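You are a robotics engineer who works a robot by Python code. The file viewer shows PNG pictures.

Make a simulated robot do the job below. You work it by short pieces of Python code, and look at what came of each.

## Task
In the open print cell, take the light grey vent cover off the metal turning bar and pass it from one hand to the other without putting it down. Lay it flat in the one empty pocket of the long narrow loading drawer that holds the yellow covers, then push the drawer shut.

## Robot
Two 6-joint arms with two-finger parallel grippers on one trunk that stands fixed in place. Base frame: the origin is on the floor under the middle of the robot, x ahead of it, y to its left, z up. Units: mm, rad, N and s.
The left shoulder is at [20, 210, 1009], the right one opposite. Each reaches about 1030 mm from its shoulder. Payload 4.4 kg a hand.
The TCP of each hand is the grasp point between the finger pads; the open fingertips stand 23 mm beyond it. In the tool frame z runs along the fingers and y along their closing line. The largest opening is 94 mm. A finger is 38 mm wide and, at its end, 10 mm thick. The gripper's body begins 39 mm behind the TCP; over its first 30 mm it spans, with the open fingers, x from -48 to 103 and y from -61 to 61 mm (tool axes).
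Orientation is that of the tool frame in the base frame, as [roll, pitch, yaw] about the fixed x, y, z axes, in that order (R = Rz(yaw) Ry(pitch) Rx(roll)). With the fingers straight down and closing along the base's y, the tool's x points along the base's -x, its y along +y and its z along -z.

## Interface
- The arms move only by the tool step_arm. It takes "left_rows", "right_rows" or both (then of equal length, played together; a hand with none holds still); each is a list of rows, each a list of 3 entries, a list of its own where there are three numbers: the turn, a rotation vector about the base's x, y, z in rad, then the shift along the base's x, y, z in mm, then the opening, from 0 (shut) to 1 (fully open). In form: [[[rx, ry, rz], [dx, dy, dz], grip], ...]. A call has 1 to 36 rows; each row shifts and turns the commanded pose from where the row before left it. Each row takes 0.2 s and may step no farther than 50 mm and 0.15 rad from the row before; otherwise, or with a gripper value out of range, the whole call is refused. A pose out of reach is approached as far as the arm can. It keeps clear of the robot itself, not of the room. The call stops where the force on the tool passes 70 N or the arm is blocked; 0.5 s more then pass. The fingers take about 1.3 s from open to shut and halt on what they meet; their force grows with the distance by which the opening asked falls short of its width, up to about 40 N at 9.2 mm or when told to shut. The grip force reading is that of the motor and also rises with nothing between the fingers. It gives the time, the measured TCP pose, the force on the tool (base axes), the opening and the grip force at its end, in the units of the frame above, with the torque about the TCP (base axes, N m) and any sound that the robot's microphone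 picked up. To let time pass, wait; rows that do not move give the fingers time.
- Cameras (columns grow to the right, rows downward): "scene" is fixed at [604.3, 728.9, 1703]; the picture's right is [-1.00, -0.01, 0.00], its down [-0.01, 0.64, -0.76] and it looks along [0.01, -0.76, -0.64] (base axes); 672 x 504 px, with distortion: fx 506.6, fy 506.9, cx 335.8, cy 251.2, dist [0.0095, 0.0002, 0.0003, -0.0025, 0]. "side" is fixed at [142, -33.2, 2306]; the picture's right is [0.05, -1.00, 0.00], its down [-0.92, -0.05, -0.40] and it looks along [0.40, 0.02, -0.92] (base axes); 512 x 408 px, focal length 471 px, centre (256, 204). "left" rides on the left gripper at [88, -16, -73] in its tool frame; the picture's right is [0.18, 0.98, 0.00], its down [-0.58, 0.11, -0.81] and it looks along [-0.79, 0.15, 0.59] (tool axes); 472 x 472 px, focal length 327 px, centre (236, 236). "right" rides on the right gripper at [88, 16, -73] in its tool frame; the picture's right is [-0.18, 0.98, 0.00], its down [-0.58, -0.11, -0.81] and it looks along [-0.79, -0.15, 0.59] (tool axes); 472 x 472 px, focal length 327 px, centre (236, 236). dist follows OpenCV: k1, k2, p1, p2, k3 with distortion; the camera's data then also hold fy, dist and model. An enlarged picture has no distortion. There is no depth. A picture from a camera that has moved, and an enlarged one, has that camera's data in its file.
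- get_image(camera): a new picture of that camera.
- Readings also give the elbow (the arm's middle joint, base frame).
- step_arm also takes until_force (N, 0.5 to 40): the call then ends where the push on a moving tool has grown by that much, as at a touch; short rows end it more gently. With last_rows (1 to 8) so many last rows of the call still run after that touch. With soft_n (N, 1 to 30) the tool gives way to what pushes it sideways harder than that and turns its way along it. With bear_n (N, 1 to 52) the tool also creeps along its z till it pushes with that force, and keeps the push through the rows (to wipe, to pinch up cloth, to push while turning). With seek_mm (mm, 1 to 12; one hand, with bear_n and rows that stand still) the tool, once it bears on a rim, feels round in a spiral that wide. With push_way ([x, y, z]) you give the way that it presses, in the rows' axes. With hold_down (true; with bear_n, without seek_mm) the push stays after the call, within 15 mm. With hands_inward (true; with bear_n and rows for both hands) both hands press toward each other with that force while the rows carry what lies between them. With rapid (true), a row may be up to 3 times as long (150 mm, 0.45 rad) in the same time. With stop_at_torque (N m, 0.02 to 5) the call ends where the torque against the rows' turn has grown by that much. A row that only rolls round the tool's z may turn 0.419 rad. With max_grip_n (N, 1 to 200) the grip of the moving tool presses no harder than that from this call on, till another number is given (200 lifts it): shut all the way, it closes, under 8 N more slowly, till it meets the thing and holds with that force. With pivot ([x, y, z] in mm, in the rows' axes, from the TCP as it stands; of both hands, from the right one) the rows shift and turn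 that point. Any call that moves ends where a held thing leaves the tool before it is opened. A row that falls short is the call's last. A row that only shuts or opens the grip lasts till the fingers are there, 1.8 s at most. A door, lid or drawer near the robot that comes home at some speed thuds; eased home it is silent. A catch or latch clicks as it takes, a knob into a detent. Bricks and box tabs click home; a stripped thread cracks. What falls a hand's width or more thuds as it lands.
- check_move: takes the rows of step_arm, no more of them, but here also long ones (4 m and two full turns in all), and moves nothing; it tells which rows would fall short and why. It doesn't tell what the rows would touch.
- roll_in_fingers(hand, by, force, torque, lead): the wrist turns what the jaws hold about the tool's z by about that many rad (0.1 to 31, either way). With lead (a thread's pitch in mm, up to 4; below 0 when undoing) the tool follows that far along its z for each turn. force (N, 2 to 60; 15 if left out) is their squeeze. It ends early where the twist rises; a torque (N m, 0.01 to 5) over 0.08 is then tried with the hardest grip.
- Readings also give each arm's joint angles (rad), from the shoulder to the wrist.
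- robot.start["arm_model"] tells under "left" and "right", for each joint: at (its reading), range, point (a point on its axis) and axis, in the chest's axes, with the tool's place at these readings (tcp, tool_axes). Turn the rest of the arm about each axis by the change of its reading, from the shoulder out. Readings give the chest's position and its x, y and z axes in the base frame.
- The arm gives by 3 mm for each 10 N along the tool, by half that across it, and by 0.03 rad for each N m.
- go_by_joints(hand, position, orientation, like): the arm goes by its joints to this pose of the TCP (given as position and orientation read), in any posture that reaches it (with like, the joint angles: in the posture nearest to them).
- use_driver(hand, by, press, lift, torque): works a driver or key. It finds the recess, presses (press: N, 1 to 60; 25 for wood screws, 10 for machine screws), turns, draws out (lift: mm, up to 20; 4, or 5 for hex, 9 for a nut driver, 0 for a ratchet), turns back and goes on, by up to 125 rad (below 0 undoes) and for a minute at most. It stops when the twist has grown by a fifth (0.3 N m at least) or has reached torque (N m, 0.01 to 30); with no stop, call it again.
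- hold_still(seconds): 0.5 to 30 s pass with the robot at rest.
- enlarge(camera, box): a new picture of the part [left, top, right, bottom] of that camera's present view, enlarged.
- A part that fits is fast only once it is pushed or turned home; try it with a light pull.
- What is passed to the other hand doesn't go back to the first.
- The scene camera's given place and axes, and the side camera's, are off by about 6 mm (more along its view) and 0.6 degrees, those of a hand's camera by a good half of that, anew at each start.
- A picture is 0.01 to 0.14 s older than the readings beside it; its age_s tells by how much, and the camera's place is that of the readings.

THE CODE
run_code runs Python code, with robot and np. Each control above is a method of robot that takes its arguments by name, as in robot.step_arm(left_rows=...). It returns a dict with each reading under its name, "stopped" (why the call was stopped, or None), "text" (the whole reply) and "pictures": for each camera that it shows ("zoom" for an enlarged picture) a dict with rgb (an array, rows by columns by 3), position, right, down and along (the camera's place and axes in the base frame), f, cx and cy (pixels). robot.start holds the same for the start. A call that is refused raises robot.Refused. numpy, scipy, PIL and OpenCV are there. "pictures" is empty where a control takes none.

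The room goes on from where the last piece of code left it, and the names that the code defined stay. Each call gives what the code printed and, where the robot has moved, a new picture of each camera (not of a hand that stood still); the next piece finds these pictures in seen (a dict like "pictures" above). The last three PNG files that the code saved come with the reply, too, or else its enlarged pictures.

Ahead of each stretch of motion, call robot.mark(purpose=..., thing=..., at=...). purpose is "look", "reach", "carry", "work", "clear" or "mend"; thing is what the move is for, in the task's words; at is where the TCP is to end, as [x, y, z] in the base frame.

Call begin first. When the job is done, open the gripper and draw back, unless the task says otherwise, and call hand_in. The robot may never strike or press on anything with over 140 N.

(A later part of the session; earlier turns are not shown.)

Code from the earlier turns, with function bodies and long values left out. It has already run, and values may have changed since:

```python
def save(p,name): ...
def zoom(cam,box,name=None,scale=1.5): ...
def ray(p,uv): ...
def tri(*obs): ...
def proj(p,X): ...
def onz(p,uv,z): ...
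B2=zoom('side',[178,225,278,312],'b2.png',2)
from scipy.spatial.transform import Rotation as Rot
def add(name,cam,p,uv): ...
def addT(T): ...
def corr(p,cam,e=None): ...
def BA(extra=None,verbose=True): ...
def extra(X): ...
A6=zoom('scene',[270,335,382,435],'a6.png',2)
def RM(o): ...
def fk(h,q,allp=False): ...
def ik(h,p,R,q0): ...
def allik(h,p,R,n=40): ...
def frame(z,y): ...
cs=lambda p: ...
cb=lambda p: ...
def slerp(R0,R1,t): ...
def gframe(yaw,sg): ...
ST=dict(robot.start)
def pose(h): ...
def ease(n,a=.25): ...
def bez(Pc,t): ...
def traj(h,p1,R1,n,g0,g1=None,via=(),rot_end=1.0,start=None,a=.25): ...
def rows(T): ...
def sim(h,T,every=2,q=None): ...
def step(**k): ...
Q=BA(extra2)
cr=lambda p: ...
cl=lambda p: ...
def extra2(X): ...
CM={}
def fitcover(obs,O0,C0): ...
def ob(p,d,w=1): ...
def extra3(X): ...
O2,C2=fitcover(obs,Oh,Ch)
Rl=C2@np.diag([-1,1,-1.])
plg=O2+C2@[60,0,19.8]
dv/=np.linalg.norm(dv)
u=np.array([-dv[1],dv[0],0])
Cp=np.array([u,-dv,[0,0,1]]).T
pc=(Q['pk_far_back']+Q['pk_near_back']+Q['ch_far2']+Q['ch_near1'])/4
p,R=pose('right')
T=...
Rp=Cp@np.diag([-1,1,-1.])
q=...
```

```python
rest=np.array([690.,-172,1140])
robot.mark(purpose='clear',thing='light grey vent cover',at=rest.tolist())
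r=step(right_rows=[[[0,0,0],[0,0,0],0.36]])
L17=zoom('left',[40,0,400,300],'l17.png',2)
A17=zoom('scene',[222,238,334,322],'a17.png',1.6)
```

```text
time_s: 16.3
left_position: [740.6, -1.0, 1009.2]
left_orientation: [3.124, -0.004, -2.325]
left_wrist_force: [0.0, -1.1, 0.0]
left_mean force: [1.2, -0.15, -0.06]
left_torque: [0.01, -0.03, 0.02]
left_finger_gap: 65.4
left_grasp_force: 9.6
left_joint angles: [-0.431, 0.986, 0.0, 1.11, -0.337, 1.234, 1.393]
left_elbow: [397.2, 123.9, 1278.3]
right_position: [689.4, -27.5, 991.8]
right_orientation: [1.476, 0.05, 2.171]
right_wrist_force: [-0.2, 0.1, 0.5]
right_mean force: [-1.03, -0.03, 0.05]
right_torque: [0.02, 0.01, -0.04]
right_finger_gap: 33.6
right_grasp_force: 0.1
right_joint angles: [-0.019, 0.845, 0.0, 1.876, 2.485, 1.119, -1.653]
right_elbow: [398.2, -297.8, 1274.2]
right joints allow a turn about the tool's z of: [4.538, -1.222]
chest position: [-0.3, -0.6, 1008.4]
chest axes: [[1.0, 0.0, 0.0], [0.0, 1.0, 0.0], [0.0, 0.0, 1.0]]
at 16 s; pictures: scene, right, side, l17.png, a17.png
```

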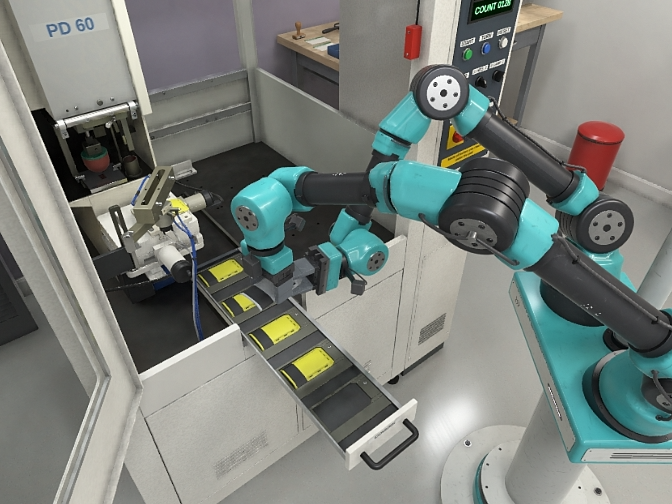

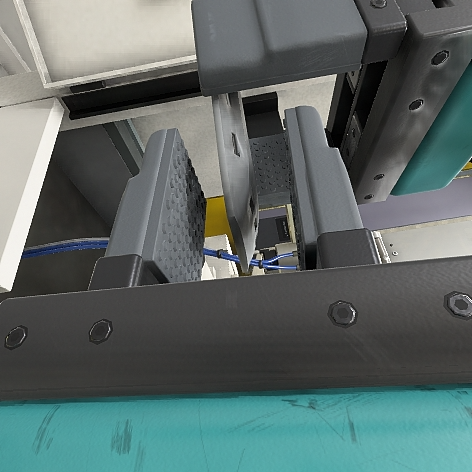

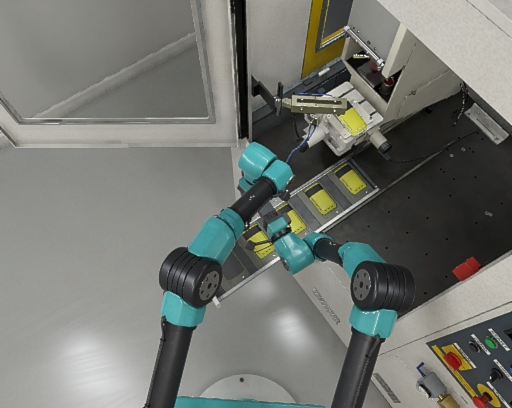

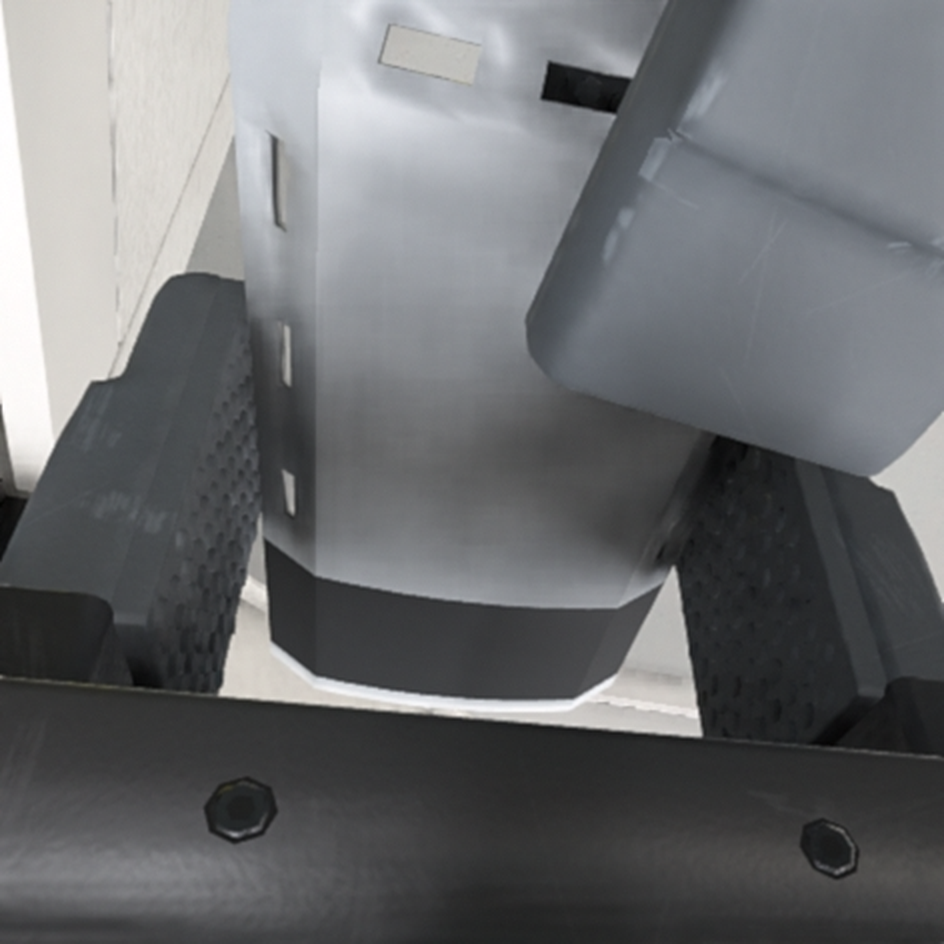

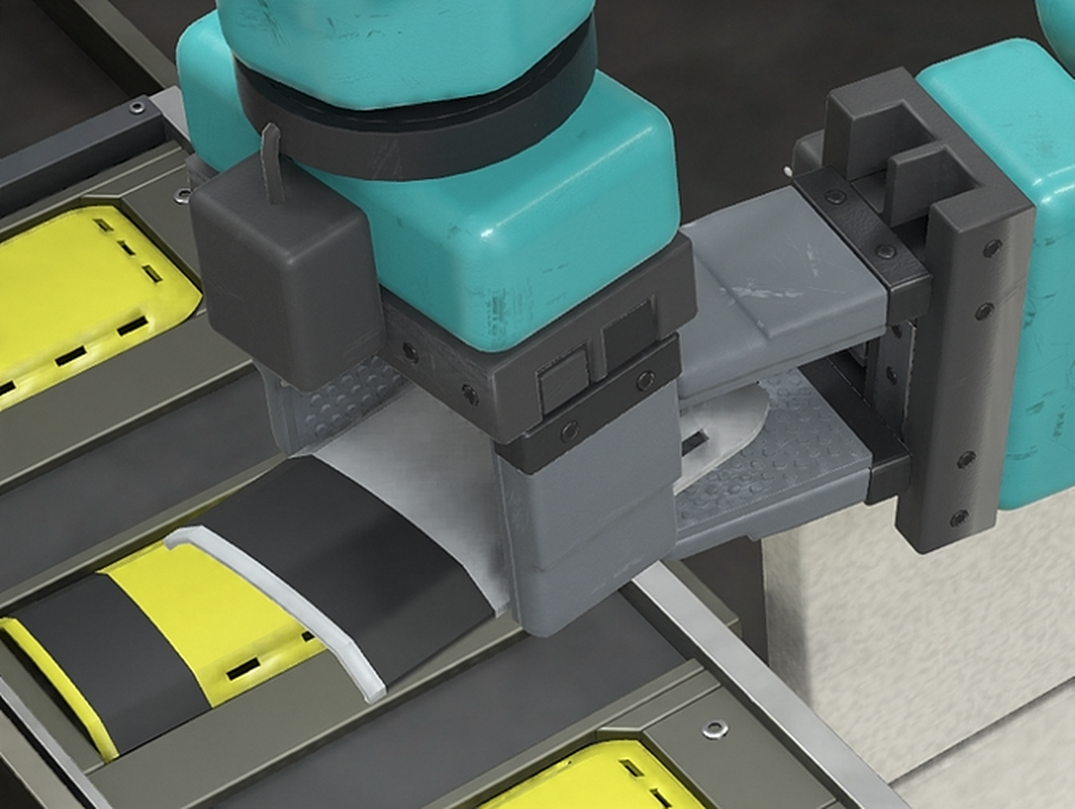

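```python
def boxpts(lo,hi,d=8):
    g=np.meshgrid(*[np.linspace(a,b,max(2,int((b-a)/d)+1)) for a,b in zip(lo,hi)]);return np.stack([x.ravel() for x in g],1)
def handpts(h,gap):
    cy=16 if h=='right' else -16
    return np.vstack([boxpts([-21,gap/2,-39],[21,gap/2+14,23]),boxpts([-21,-gap/2-14,-39],[21,-gap/2,23]),boxpts([-48,-48,-95],[28,48,-39]),boxpts([30,cy-18,-108],[118,cy+18,-58]),boxpts([-44,-44,-220],[44,44,-95],15)])
from scipy.spatial import cKDTree
p,R=pose('right')
TR=traj('right',rest,R,12,.36,.36,via=[p-R[:,2]*105,p-R[:,2]*85+[40,-75,25]],a=.3)
pp=np.array([*(pc+2*u)[:2],716.5+23+22])
pl0,Rl0=pose('left')
TL=traj('left',pp,Rp,14,0,0,via=[pp+[15,-10,130]],a=.35)
D=4
TL=[TL[0]]*D+TL;TR=TR+[TR[-1]]*(len(TL)-len(TR))
cov=boxpts([-56,-33,8],[60,33,20],4)
for i,((a,Ra,_),(b,Rb,_)) in enumerate(zip(TR,TL)):
    t=cKDTree(a+handpts('right',33.6)@Ra.T);print(i,np.round(a),np.round(b),round(t.query(b+handpts('left',65)@Rb.T)[0].min()),round(t.query(b+cov@Rb.T)[0].min()))
sim('right',TR[:13],3);sim('left',TL,3)
rr,rl=rows(TR),rows(TL)
cm=robot.check_move(right_rows=rr,left_rows=rl);print(cm['text'])
```

```text
0 [689. -28. 992.] [ 741.   -1. 1009.] 9 6
1 [684. -32. 991.] [ 741.   -1. 1009.] 16 6
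2 [670. -43. 990.] [ 741.   -1. 1009.] 32 7
3 [656. -60. 990.] [ 741.   -1. 1009.] 43 18
4 [647. -79. 994.] [ 741.   -1. 1009.] 40 35
5 [ 644.  -97. 1001.] [ 737.    2. 1006.] 29 47
6 [ 646. -114. 1013.] [725.   9. 995.] 9 54
7 [ 652. -130. 1029.] [709.  20. 979.] 12 67
8 [ 661. -144. 1051.] [689.  32. 958.] 51 107
9 [ 672. -156. 1078.] [670.  45. 935.] 62 164
10 [ 682. -165. 1108.] [653.  56. 912.] 93 217
11 [ 688. -170. 1131.] [638.  66. 888.] 126 263
12 [ 690. -172. 1140.] [625.  75. 865.] 135 296
13 [ 690. -172. 1140.] [614.  82. 841.] 147 320
14 [ 690. -172. 1140.] [606.  87. 817.] 162 344
15 [ 690. -172. 1140.] [600.  91. 795.] 178 366
16 [ 690. -172. 1140.] [596.  94. 777.] 191 383
17 [ 690. -172. 1140.] [594.  95. 765.] 200 395
18 [ 690. -172. 1140.] [594.  95. 762.] 203 398
0 [689. -28. 992.] [-0.02  0.85  0.    1.88  2.49  1.12 -1.66] 0.0 elb [ 397. -299. 1273.] wr [ 544. -128.  975.]
3 [656. -60. 990.] [ 0.04  0.79  0.    1.99  2.44  1.18 -1.68] 0.0 elb [ 382. -326. 1284.] wr [ 511. -160.  974.]
6 [ 646. -114. 1013.] [ 0.12  0.7   0.    2.01  2.34  1.15 -1.6 ] 0.0 elb [ 351. -361. 1305.] wr [ 501. -214.  996.]
9 [ 672. -156. 1078.] [ 0.14  0.58  0.    1.9   2.23  1.01 -1.4 ] 0.0 elb [ 308. -373. 1341.] wr [ 527. -257. 1062.]
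12 [ 690. -172. 1140.] [ 0.11  0.5   0.    1.8   2.15  0.89 -1.23] 0.0 elb [ 279. -371. 1365.] wr [ 545. -272. 1123.]
0 [ 741.   -1. 1009.] [-0.43  0.99  0.    1.11 -0.34  1.24  1.39] 0.0 elb [ 395.  123. 1277.] wr [ 743.   -3. 1186.]
3 [ 741.   -1. 1009.] [-0.43  0.99  0.    1.11 -0.34  1.24  1.39] 0.0 elb [ 395.  123. 1277.] wr [ 743.   -3. 1186.]
6 [725.   9. 995.] [-0.42  0.95  0.    1.22 -0.35  1.16  1.4 ] 0.0 elb [ 388.  136. 1290.] wr [ 728.    7. 1172.]
9 [670.  45. 935.] [-0.38  0.86  0.    1.57 -0.42  0.91  1.45] 0.0 elb [ 373.  171. 1315.] wr [ 672.   44. 1112.]
12 [625.  75. 865.] [-0.32  0.85  0.    1.81 -0.55  0.68  1.52] 0.0 elb [ 379.  192. 1310.] wr [ 626.   74. 1042.]
15 [600.  91. 795.] [-0.26  0.91  0.    1.94 -0.75  0.51  1.65] 0.0 elb [ 401.  203. 1281.] wr [600.  91. 972.]
18 [594.  95. 762.] [-0.22  0.96  0.    1.97 -0.88  0.45  1.74] 0.0 elb [ 415.  207. 1261.] wr [594.  95. 939.]
max step 32.3 0.0 18
max step 32.4 0.014 18
every row is in reach
at 16 s; pictures: scene, side
```

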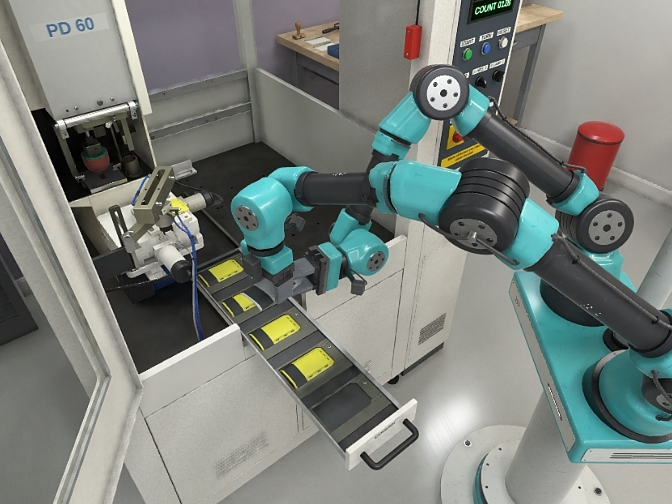

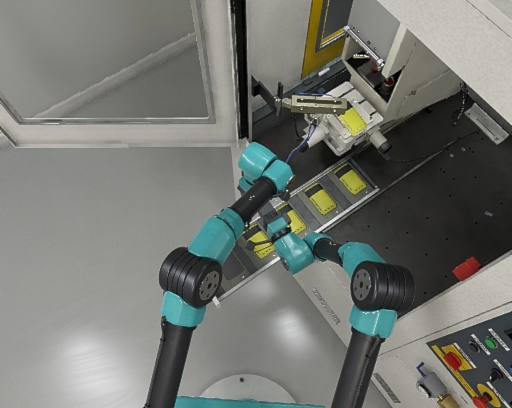

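```python
rest=np.array([690.,-165,1140])
TR=traj('right',rest,R,11,.36,.36,via=[p-R[:,2]*105,p-R[:,2]*85+[40,-72,25]],a=.3)
TL=traj('left',pp,Rp,14,0,0,via=[pl0+[-45,60,-25],pp+[15,0,130]],a=.35)
D=6
TL=[TL[0]]*D+TL;TR=TR+[TR[-1]]*(len(TL)-len(TR))
ds=[]
for i,((a,Ra,_),(b,Rb,_)) in enumerate(zip(TR,TL)):
    t=cKDTree(a+handpts('right',33.6)@Ra.T);ds.append(round(t.query(b+handpts('left',65)@Rb.T)[0].min()))
print(ds)
rr,rl=rows(TR),rows(TL)
cm=robot.check_move(right_rows=rr,left_rows=rl);print(cm['text'])
if min(ds[2:])>=25 and 'every row is in reach' in cm['text']:
    robot.mark(purpose='carry',thing='light grey vent cover',at=(pp-[0,0,22]).tolist())
    r=step(right_rows=rr,left_rows=rl)
    L18=zoom('left',[0,0,472,472],'l18.png',2.5)
    A18=zoom('scene',[285,345,397,429],'a18.png',2)
    B18=zoom('side',[178,215,278,295],'b18.png',2)
```

```text
[9, 17, 35, 43, 38, 28, 17, 13, 19, 46, 75, 84, 96, 115, 131, 136, 148, 165, 182, 193, 198]
max step 35.5 0.0 20
max step 33.7 0.014 20
every row is in reach
at 16 s; pictures: scene, side
```

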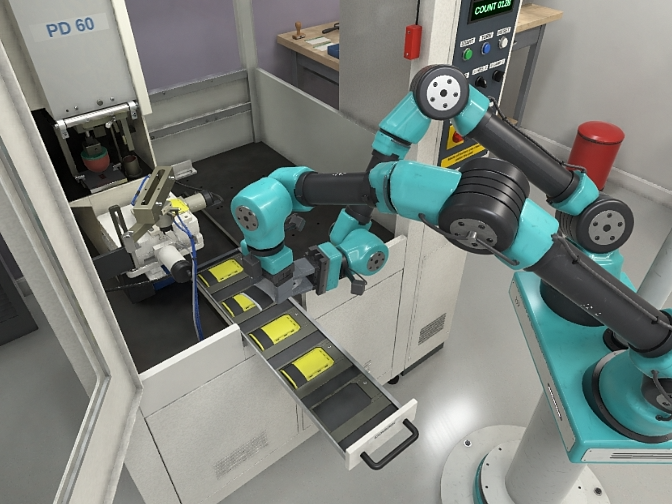

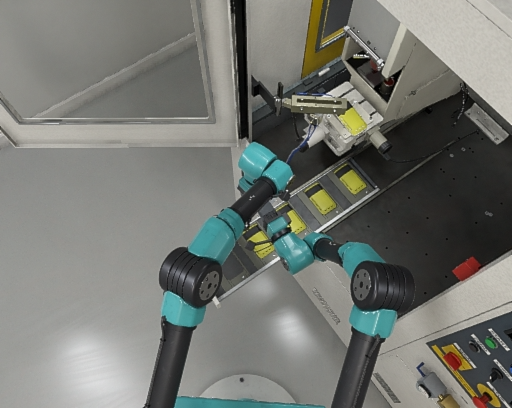

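```python
rest=np.array([672.,-165,1150])
TR=traj('right',rest,R,12,.36,.36,via=[p-R[:,2]*125,p-R[:,2]*125+[20,-45,10]],a=.3)
TL=traj('left',pp,Rp,14,0,0,via=[pl0+[-30,60,-35],pp+[15,0,120]],a=.35)
sim('right',TR,2)
D=7
TL=[TL[0]]*D+TL;TR=TR+[TR[-1]]*(len(TL)-len(TR))
ds=[];dc=[]
for i,((a,Ra,_),(b,Rb,_)) in enumerate(zip(TR,TL)):
    t=cKDTree(a+handpts('right',33.6)@Ra.T);ds.append(round(t.query(b+handpts('left',65)@Rb.T)[0].min()));dc.append(round(t.query(b+cov@Rb.T)[0].min()))
print(ds,dc)
rr,rl=rows(TR),rows(TL)
cm=robot.check_move(right_rows=rr,left_rows=rl);print(cm['text'])
if min(ds[2:])>=25 and min(dc)>=5 and 'every row is in reach' in cm['text']:
    robot.mark(purpose='carry',thing='light grey vent cover',at=(pp-[0,0,22]).tolist())
    r=step(right_rows=rr,left_rows=rl)
    L18=zoom('left',[0,0,472,472],'l18.png',2.5)
    A18=zoom('scene',[285,345,397,429],'a18.png',2)
    B18=zoom('side',[178,215,278,295],'b18.png',2)
```

```text
0 [689. -28. 992.] [-0.02  0.85  0.    1.88  2.49  1.12 -1.66] 0.0 elb [ 397. -299. 1273.] wr [ 544. -128.  975.]
2 [665. -46. 989.] [ 0.01  0.82  0.    1.95  2.47  1.17 -1.68] 0.0 elb [ 388. -315. 1280.] wr [ 520. -146.  973.]
4 [630. -82. 990.] [ 0.08  0.76  0.    2.06  2.41  1.22 -1.69] 0.0 elb [ 370. -344. 1291.] wr [ 485. -182.  973.]
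6 [ 618. -115. 1006.] [ 0.13  0.69  0.    2.09  2.34  1.21 -1.65] 0.0 elb [ 346. -366. 1307.] wr [ 473. -215.  990.]
8 [ 629. -140. 1046.] [ 0.15  0.6   0.    2.05  2.29  1.12 -1.54] 0.0 elb [ 315. -375. 1334.] wr [ 484. -241. 1029.]
10 [ 656. -159. 1111.] [ 0.12  0.5   0.    1.93  2.22  0.97 -1.36] 0.0 elb [ 279. -373. 1364.] wr [ 511. -259. 1095.]
12 [ 672. -165. 1150.] [ 0.1   0.46  0.    1.85  2.17  0.89 -1.25] 0.0 elb [ 264. -370. 1376.] wr [ 527. -265. 1133.]
[9, 17, 36, 46, 44, 43, 41, 38, 36, 34, 40, 67, 101, 119, 135, 145, 149, 161, 177, 192, 203, 207] [6, 6, 6, 28, 50, 66, 78, 85, 91, 105, 134, 173, 204, 229, 252, 278, 305, 333, 360, 381, 395, 400]
max step 38.2 0.0 21
max step 33.0 0.014 21
every row is in reach
time_s: 20.8
left_position: [594.3, 94.3, 761.3]
left_orientation: [-3.139, -0.002, -2.464]
left_wrist_force: [0.0, -0.1, -0.6]
left_torque: [0.01, 0.01, 0.01]
left_finger_gap: 65.4
left_grasp_force: 9.4
left_joint angles: [-0.222, 0.958, 0.0, 1.967, -0.878, 0.447, 1.738]
left_elbow: [414.0, 207.0, 1260.7]
right_position: [672.6, -165.7, 1151.1]
right_orientation: [1.476, 0.05, 2.171]
right_wrist_force: [0.4, -0.4, -0.9]
right_torque: [-0.01, -0.01, -0.02]
right_finger_gap: 33.6
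right_grasp_force: 0.1
right_joint angles: [0.096, 0.463, 0.0, 1.852, 2.169, 0.887, -1.248]
right_elbow: [264.6, -369.6, 1377.4]
left joints allow a turn about the tool's z of: [4.712, -1.222]
right joints allow a turn about the tool's z of: [4.189, -1.745]
chest position: [-0.3, -0.6, 1008.4]
chest axes: [[1.0, 0.0, 0.0], [0.0, 1.0, 0.0], [0.0, 0.0, 1.0]]
at 21 s; pictures: scene, right, left, side, l18.png, a18.png, b18.png
```

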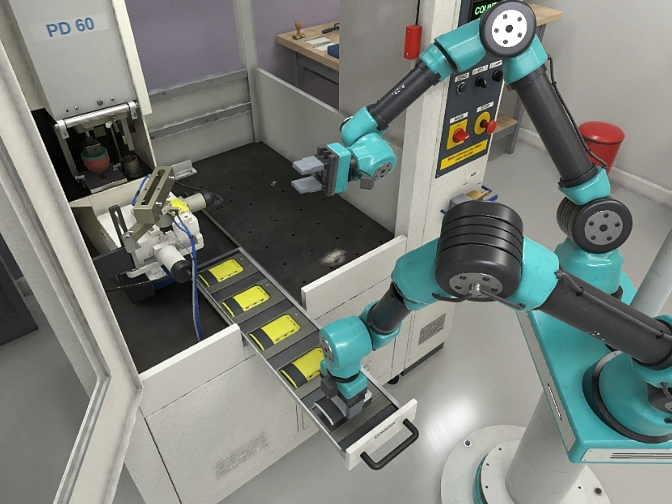

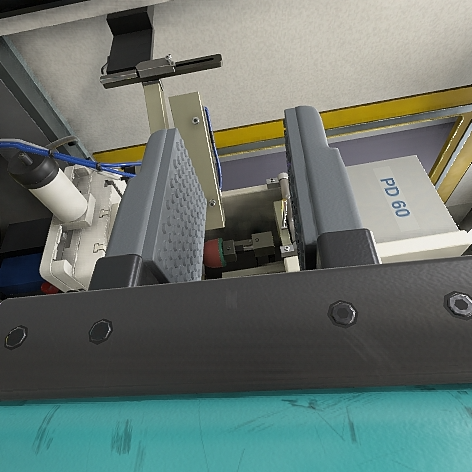

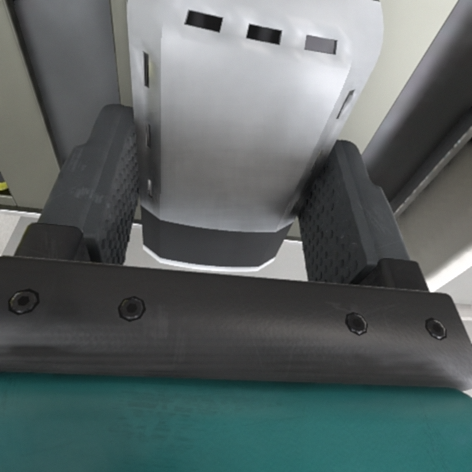

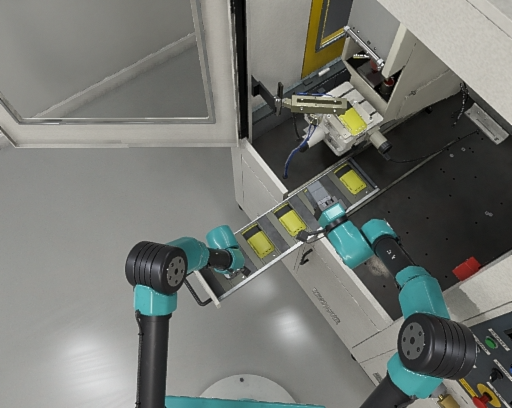

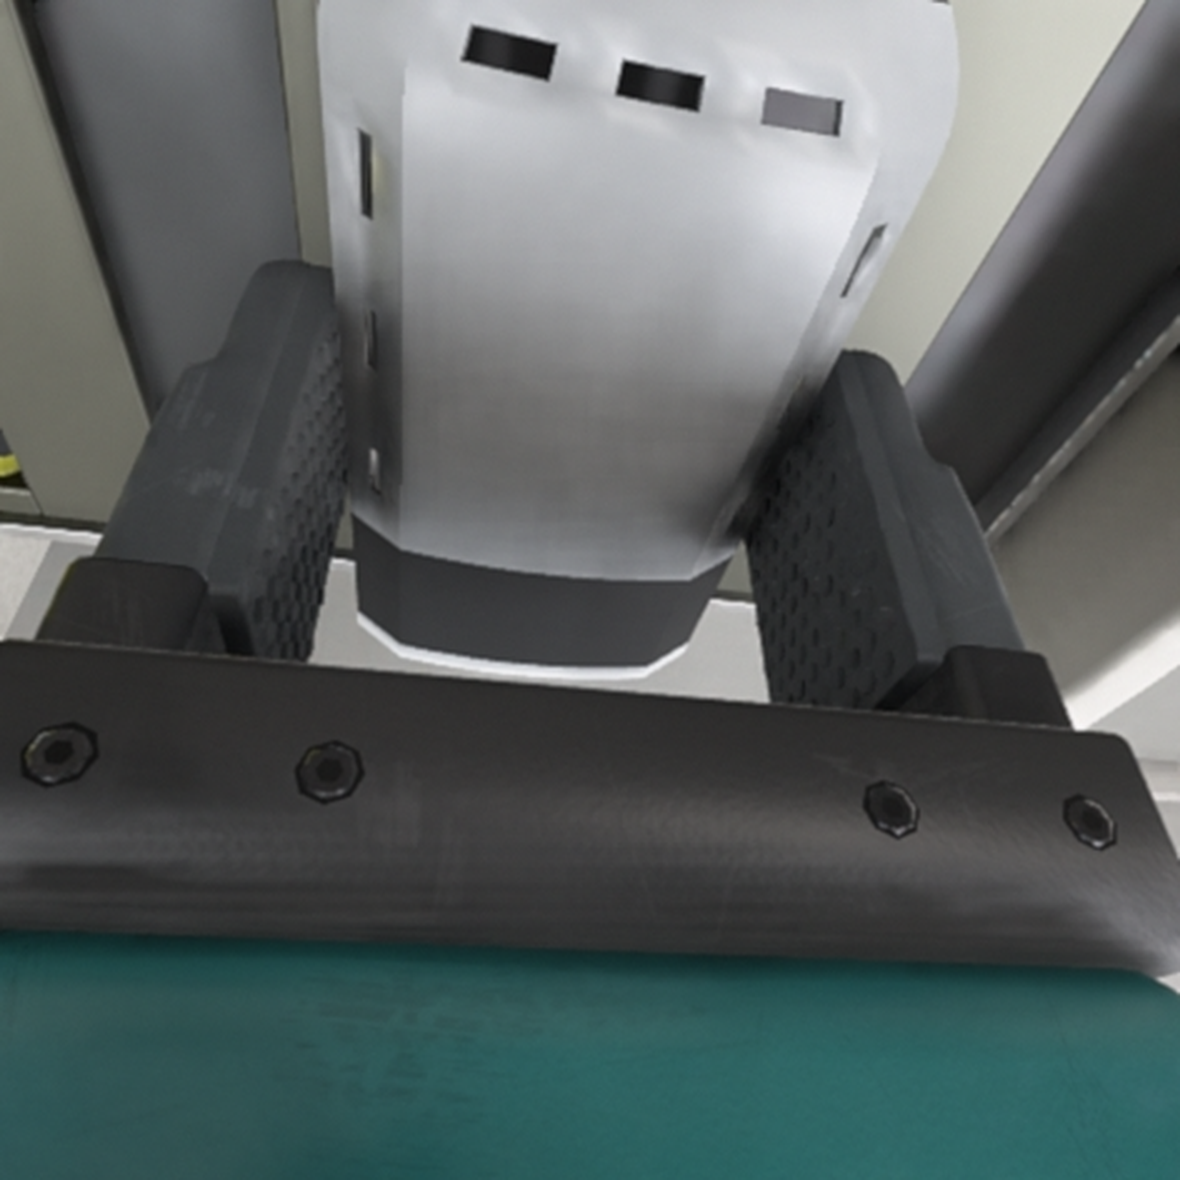

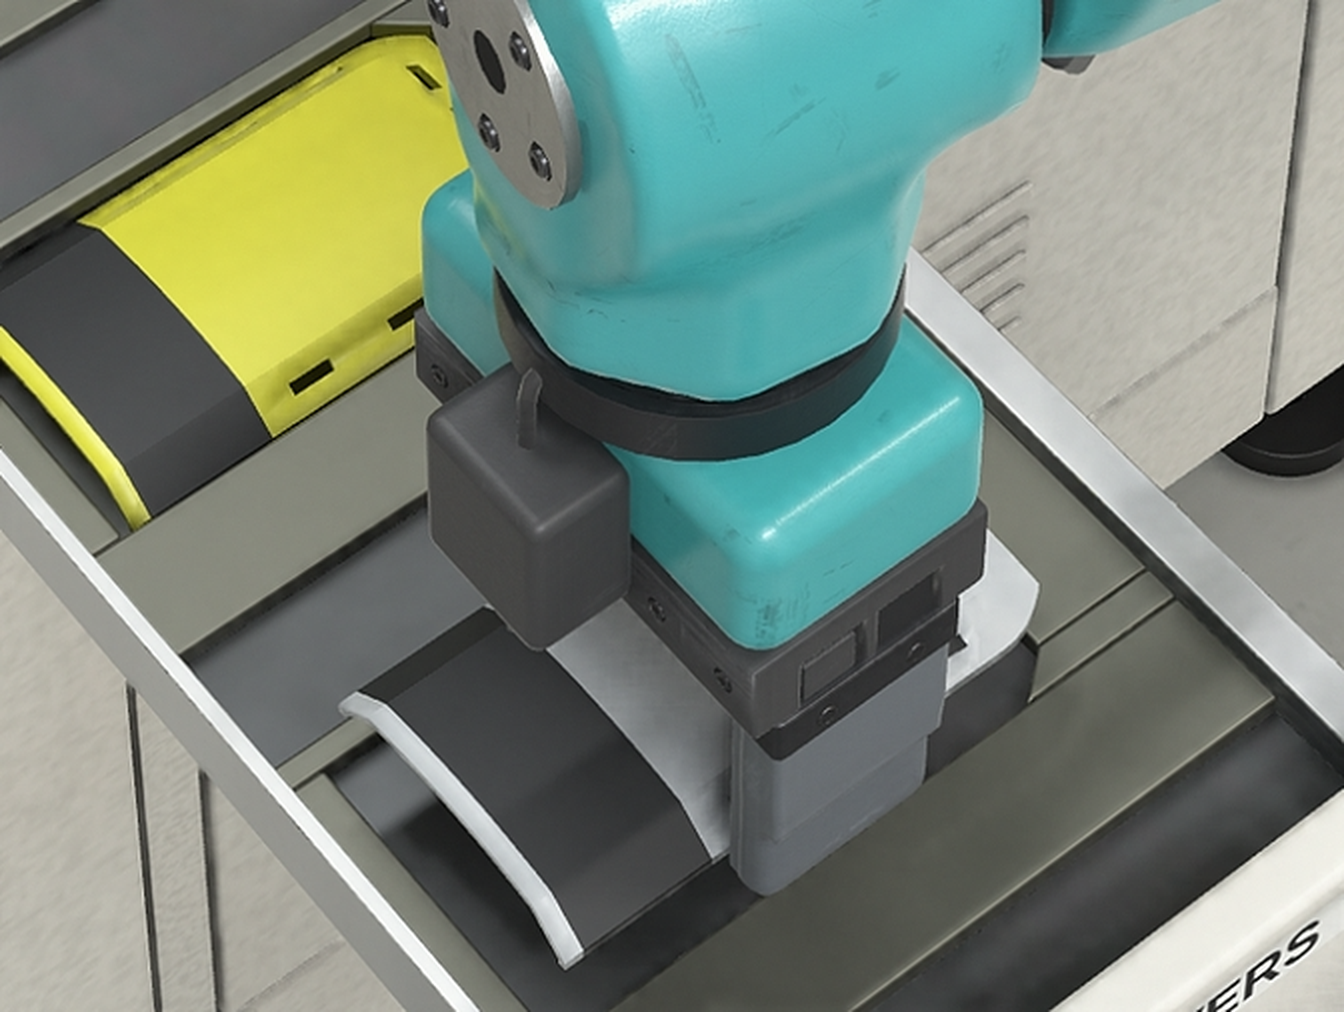

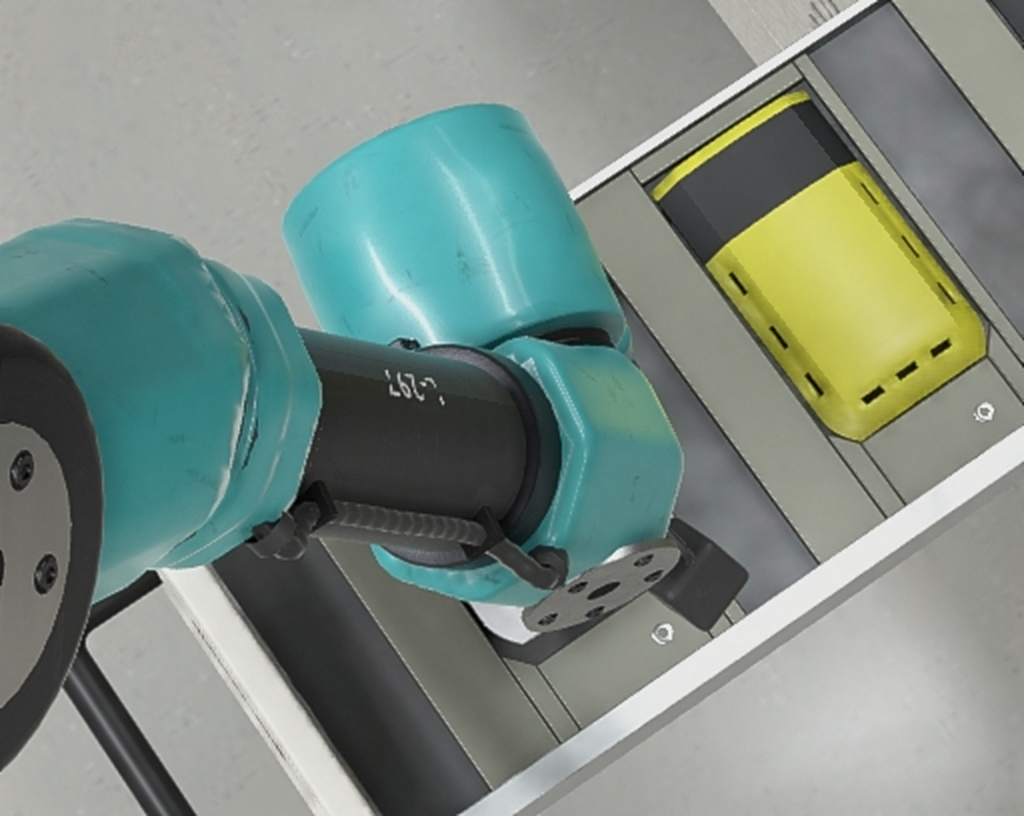

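```python
p18,R18_=pose('left')
oL=ob(cl(L18),dict(ventE3=(509,52),ventE2=(661,86),ventE1=(802,112),ventR3=(366,174),ventL3=(864,261),blackR=(352,513),blackL=(732,556),ventR2=(371,339),ventR1=(375,470)),.5)
oA=ob(cs(A18),dict(cornerBL=(563,968),cornerBR=(339,708),blackL=(712,858),cornerFL=(1039,587),blackR=(482,607)))
oB=ob(cb(B18),dict(cornerFL=(521,643)))
Oi=p18+Cp@[-60,0,-20]
for nm,o_ in (('left',oL),('fixed',oA+oB),('all',oL+oA+oB)):
    O3,C3=fitcover(o_,Oi,Cp);print(nm,'centre rel pocket',Cp.T@(O3+C3@[57.7,0,0]-pc),'rot',Rot.from_matrix(Cp.T@C3).as_rotvec(),'in tool',R18_.T@(O3-p18))
rel=lambda X:Cp.T@(X-pc)
print('FL',rel(tri((cs(A18),(1039,587)),(cb(B18),(521,643)))[0]))
# pocket wall-top corners from the fixed cameras
for nm,a,b in (('near strip outer/back',None,(265,299)),('near strip outer/front',(1331,690),(493,632)),('near strip inner/front',(1247,605),(555,589)),('far strip outer/front',(1030,386),(727,472)),('y4 strip outer/front',(940,299),(793,425)),
               ('ch_near1',(1131,646),(533,517)),('ch_near2',(1126,691),(503,511)),('ch_far2',(977,484),(657,435)),('ch_far1',(922,485),(659,408)),('back near',(724,981),(336,271)),('back far',(529,753),(492,168))):
    if a is None: continue
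    X,e=tri((cs(A6),a),(cb(B2),b));print(nm,rel(X),np.round(e,2),'| on z716.8',rel(onz(cs(A6),a,716.8))[:2],rel(onz(cb(B2),b,716.8))[:2])
for z in (714,716.8,720):
    print(z,[np.round(rel(onz(cl(L18),uv,z))[:2],1).tolist() for uv in ((274,0),(301,258),(1144,0),(904,387),(8,0),(149,420),(30,489))])
```

```text
res [1.2 0.6 0.7 0.9 2.5 1.3 1.  0.4 1.3]
left centre rel pocket [-0.164 -0.429 26.872] rot [ 0.011 -0.007  0.009] in tool [59.699  0.206 17.697]
res [2.  4.1 5.5 3.3 1.9 1.9]
fixed centre rel pocket [ 0.68   2.527 24.852] rot [-0.014  0.016 -0.006] in tool [58.841  4.039 18.393]
res [ 7.1  3.2  1.8  7.3  5.   6.9  7.6  6.2  5.6  4.7  2.1  7.2 13.8  6.   8.9]
all centre rel pocket [ 0.927  0.791 23.706] rot [-0.019 -0.004  0.014] in tool [58.597  1.163 20.712]
FL [-57.284  29.463  25.45 ]
near strip outer/front [-86.962  63.086   0.912] [0.11 0.11] | on z716.8 [-87.679  62.607] [-86.618  62.888]
near strip inner/front [-87.003  35.785   1.4  ] [0. 0.] | on z716.8 [-87.931  34.945] [-86.601  35.61 ]
far strip outer/front [-87.753 -40.111   0.746] [0.46 0.46] | on z716.8 [-88.512 -40.293] [-87.259 -40.687]
y4 strip outer/front [-87.124 -70.854   1.659] [0.37 0.37] | on z716.8 [-88.052 -72.406] [-86.864 -70.861]
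ch_near1 [-60.034  27.212   0.567] [0.04 0.04] | on z716.8 [-60.496  26.705] [-59.819  27.15 ]
ch_near2 [-51.719  34.922   0.199] [0.02 0.02] | on z716.8 [-52.007  34.609] [-51.579  34.883]
ch_far2 [-61.038 -27.339  -0.058] [0.25 0.25] | on z716.8 [-61.306 -27.292] [-60.821 -27.609]
ch_far1 [-52.126 -34.888  -1.708] [0.73 0.73] | on z716.8 [-51.261 -34.918] [-52.815 -34.071]
back near [60.821 34.649 -0.019] [0.13 0.13] | on z716.8 [60.725 34.334] [60.879 34.724]
back far [ 60.59  -35.499  -0.766] [0.38 0.38] | on z716.8 [ 60.562 -34.955] [ 60.702 -35.78 ]
714 [[-35.0, -45.3], [1.0, -45.1], [-55.7, 63.7], [7.7, 64.2], [-28.8, -78.2], [41.7, -77.1], [66.6, -106.3]]
716.8 [[-36.1, -44.6], [-0.9, -44.4], [-56.2, 61.9], [5.6, 62.4], [-30.0, -76.7], [38.9, -75.7], [63.2, -104.2]]
720 [[-37.3, -43.8], [-3.0, -43.6], [-56.9, 59.9], [3.3, 60.3], [-31.4, -75.1], [35.7, -74.0], [59.4, -101.8]]
at 21 s; pictures: none, as the robot has not moved
```

```python
sh=Cp@[-0.5,-2.8,0]
robot.mark(purpose='carry',thing='light grey vent cover',at=(p18+sh+[0,0,-19.5]).tolist())
dz=[3,4.5,4,2.5,1.5,1,.8,.7,.6,.6,.6,.6];fr=[.35,.45,.2]+[0]*9
rw=[[[0,0,0],(sh*f+[0,0,-z]).tolist(),0.0] for z,f in zip(dz,fr)]
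r=step(left_rows=rw,until_force=2.5)
L19=zoom('left',[0,0,472,472],'l19.png',2.5)
A19=zoom('scene',[285,355,397,439],'a19.png',2)
B19=zoom('side',[198,240,268,296],'b19.png',2)
```

```text
time_s: 23.9
left_position: [596.5, 92.8, 742.1]
left_orientation: [-3.14, -0.002, -2.472]
left_wrist_force: [-0.7, 0.7, 0.2]
left_torque: [0.02, 0.02, -0.01]
left_finger_gap: 65.4
left_grasp_force: 9.7
left_joint angles: [-0.208, 0.993, 0.0, 1.958, -0.93, 0.428, 1.775]
left_elbow: [426.7, 205.2, 1246.9]
right_position: [672.6, -165.7, 1151.1]
right_orientation: [1.476, 0.05, 2.171]
right_wrist_force: [0.3, 0.1, -0.1]
right_torque: [0.02, -0.03, -0.03]
right_finger_gap: 33.6
right_grasp_force: 0.0
right_joint angles: [0.096, 0.463, 0.0, 1.852, 2.169, 0.887, -1.248]
right_elbow: [264.6, -369.6, 1377.4]
left joints allow a turn about the tool's z of: [4.712, -1.222]
chest position: [-0.3, -0.6, 1008.4]
chest axes: [[1.0, 0.0, 0.0], [0.0, 1.0, 0.0], [0.0, 0.0, 1.0]]
stopped in row 12 (left hand): the force on the tool changed by as much as was asked; the commanded pose now lies on the row's line, as far along as the tool got
at 24 s; pictures: scene, left, side, l19.png, a19.png, b19.png
```

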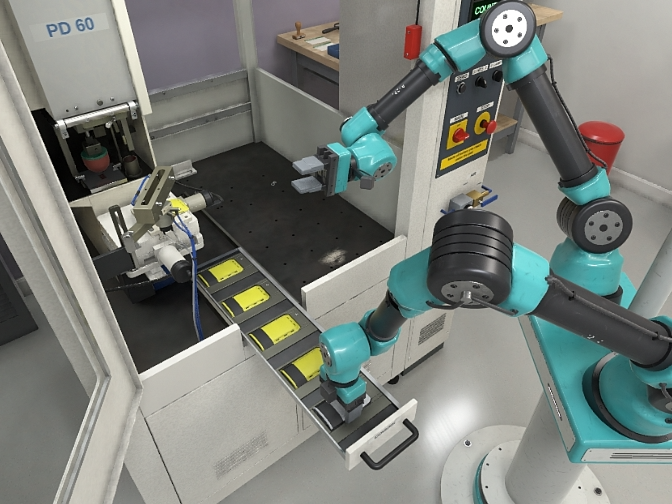

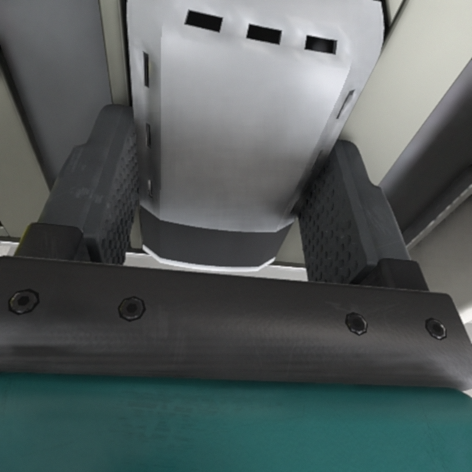

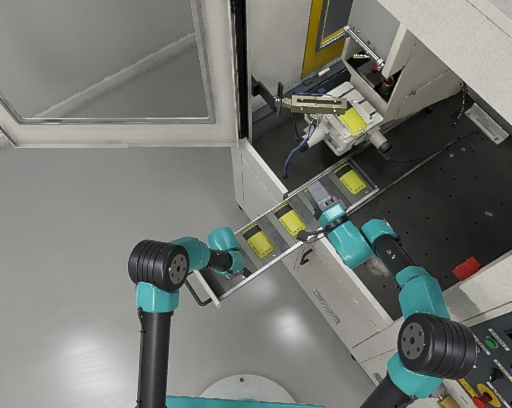

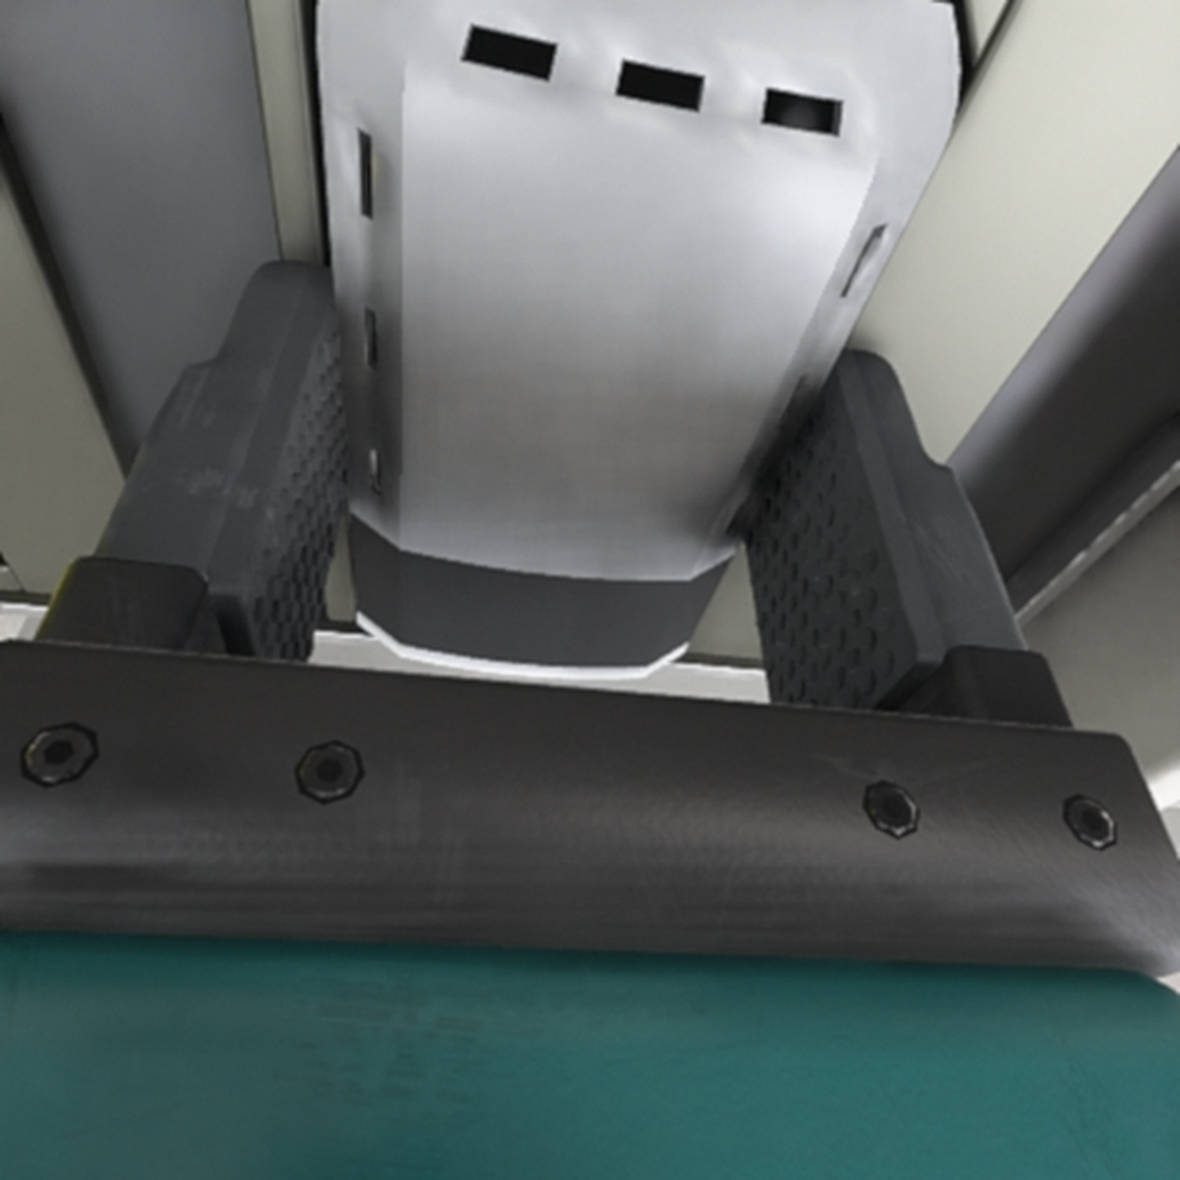

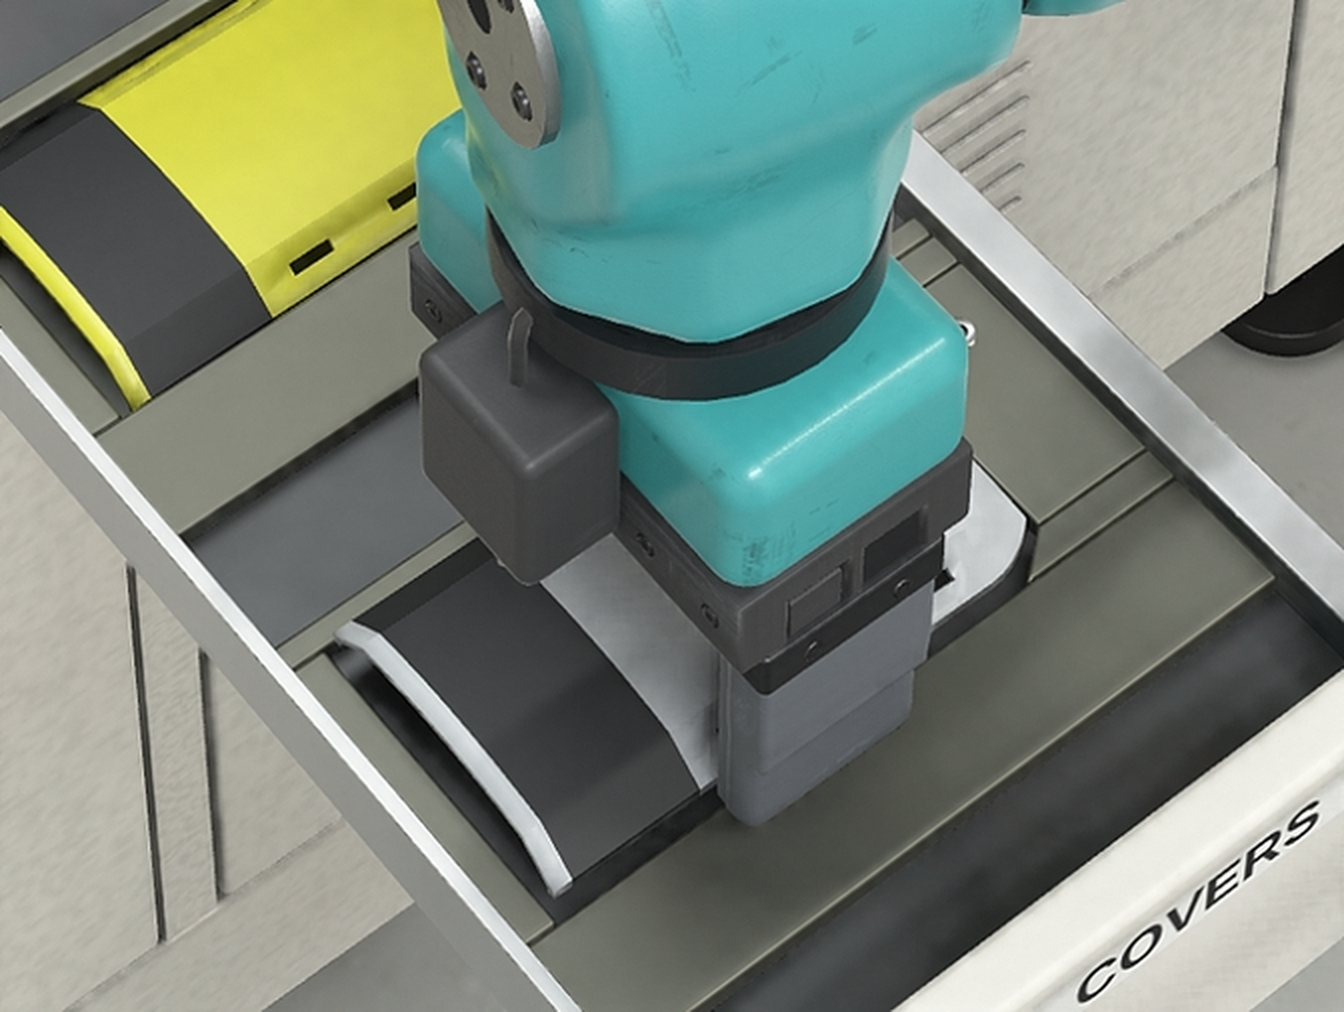

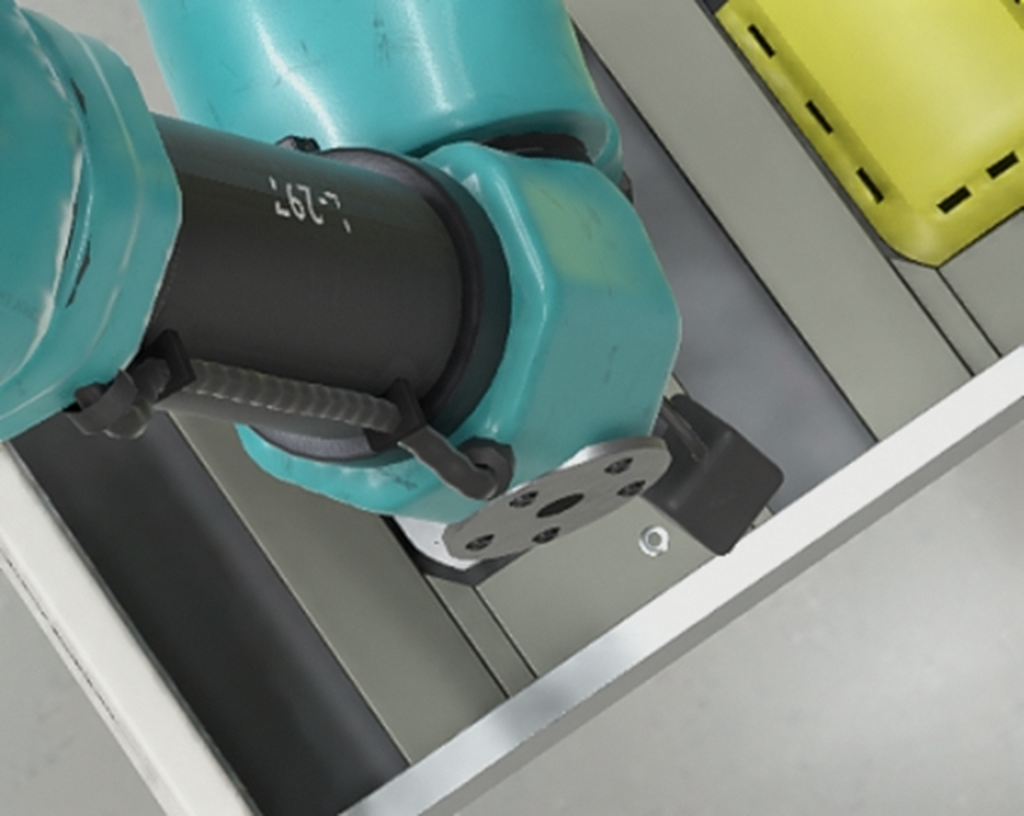

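```python
for z in (721,722.5):
    print(z,[(k,np.round(rel(onz(cs(A19),uv,z))[:2],1).tolist()) for k,uv in dict(BL=(552,896),BR=(334,637),FL=(1027,520),blackL=(700,789)).items()], rel(onz(cb(B19),(463,570),z))[:2])
print([(k,np.round(rel(onz(cs(A19),uv,717.3))[:2],1).tolist()) for k,uv in dict(bn=(554,925),bf=(326,652),c1=(1037,524)).items()])
for z in (719,720.3):
    print(z,[np.round(rel(onz(cl(L19),uv,z))[:2],1).tolist() for uv in ((247,0),(281,258),(303,0),(323,262),(1016,0),(955,115),(1180,146),(955,470))])
oL=ob(cl(L19),dict(ventE3=(509,52),ventE2=(661,86),ventE1=(802,112),ventR3=(366,174),ventL3=(864,261),blackR=(352,513),blackL=(732,556),ventR2=(371,339),ventR1=(375,470)),.5)
O3,C3=fitcover(oL,Oi-[0,0,20],Cp);print([(k,np.round(rel(O3+C3@CM[k]),1).tolist()) for k in ('cornerBL','cornerBR','cornerFL','cornerFR','blackL','blackR')])
```

```text
721 [('BL', [59.0, 31.7]), ('BR', [58.2, -34.4]), ('FL', [-58.4, 26.4]), ('blackL', [25.0, 31.7])] [-56.679  27.29 ]
722.5 [('BL', [59.5, 32.4]), ('BR', [58.7, -33.6]), ('FL', [-57.7, 27.1]), ('blackL', [25.6, 32.4])] [-57.036  27.439]
[('bn', [60.8, 34.7]), ('bf', [59.9, -34.8]), ('c1', [-61.1, 26.5])]
719 [[-43.8, -43.4], [-15.4, -43.3], [-44.8, -37.9], [-15.7, -38.1], [-57.5, 32.7], [-46.4, 32.5], [-47.9, 59.9], [4.9, 62.4]]
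720.3 [[-44.3, -43.0], [-16.2, -42.9], [-45.2, -37.6], [-16.6, -37.8], [-57.8, 32.0], [-46.8, 31.8], [-48.3, 58.9], [3.7, 61.3]]
res [1.2 0.6 0.7 0.9 2.5 1.3 1.  0.4 1.3]
[('cornerBL', [58.1, 30.1, 6.8]), ('cornerBR', [58.3, -35.2, 6.3]), ('cornerFL', [-57.2, 23.7, 6.1]), ('cornerFR', [-57.2, -29.0, 5.4]), ('blackL', [25.9, 30.2, 7.7]), ('blackR', [26.0, -35.4, 7.0])]
at 24 s; pictures: none, as the robot has not moved
```

```python
p,R=pose('left')
robot.mark(purpose='clear',thing='light grey vent cover',at=(p+[0,0,60]).tolist())
r=step(left_rows=[[[0,0,0],[0,0,0],0.80]])
L20=zoom('left',[0,0,472,472],'l20.png',2.5)
A20=zoom('scene',[285,355,397,439],'a20.png',2)
```

```text
time_s: 24.4
left_position: [596.5, 92.8, 742.1]
left_orientation: [-3.14, -0.002, -2.472]
left_wrist_force: [-0.5, 0.4, 0.8]
left_mean force: [0.3, 0.01, -0.02]
left_torque: [-0.01, 0.03, -0.01]
left_finger_gap: 75.5
left_grasp_force: 0.1
left_joint angles: [-0.208, 0.993, 0.0, 1.958, -0.932, 0.428, 1.775]
left_elbow: [426.7, 205.2, 1246.9]
right_position: [672.6, -165.7, 1151.1]
right_orientation: [1.476, 0.05, 2.171]
right_wrist_force: [0.0, 0.2, -0.5]
right_mean force: [0.14, 0.11, -0.04]
right_torque: [-0.03, -0.02, -0.02]
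right_finger_gap: 33.6
right_grasp_force: 0.0
right_joint angles: [0.096, 0.463, 0.0, 1.852, 2.169, 0.887, -1.248]
right_elbow: [264.6, -369.6, 1377.4]
left joints allow a turn about the tool's z of: [4.712, -1.222]
chest position: [-0.3, -0.6, 1008.4]
chest axes: [[1.0, 0.0, 0.0], [0.0, 1.0, 0.0], [0.0, 0.0, 1.0]]
at 24 s; pictures: scene, left, side, l20.png, a20.png
```

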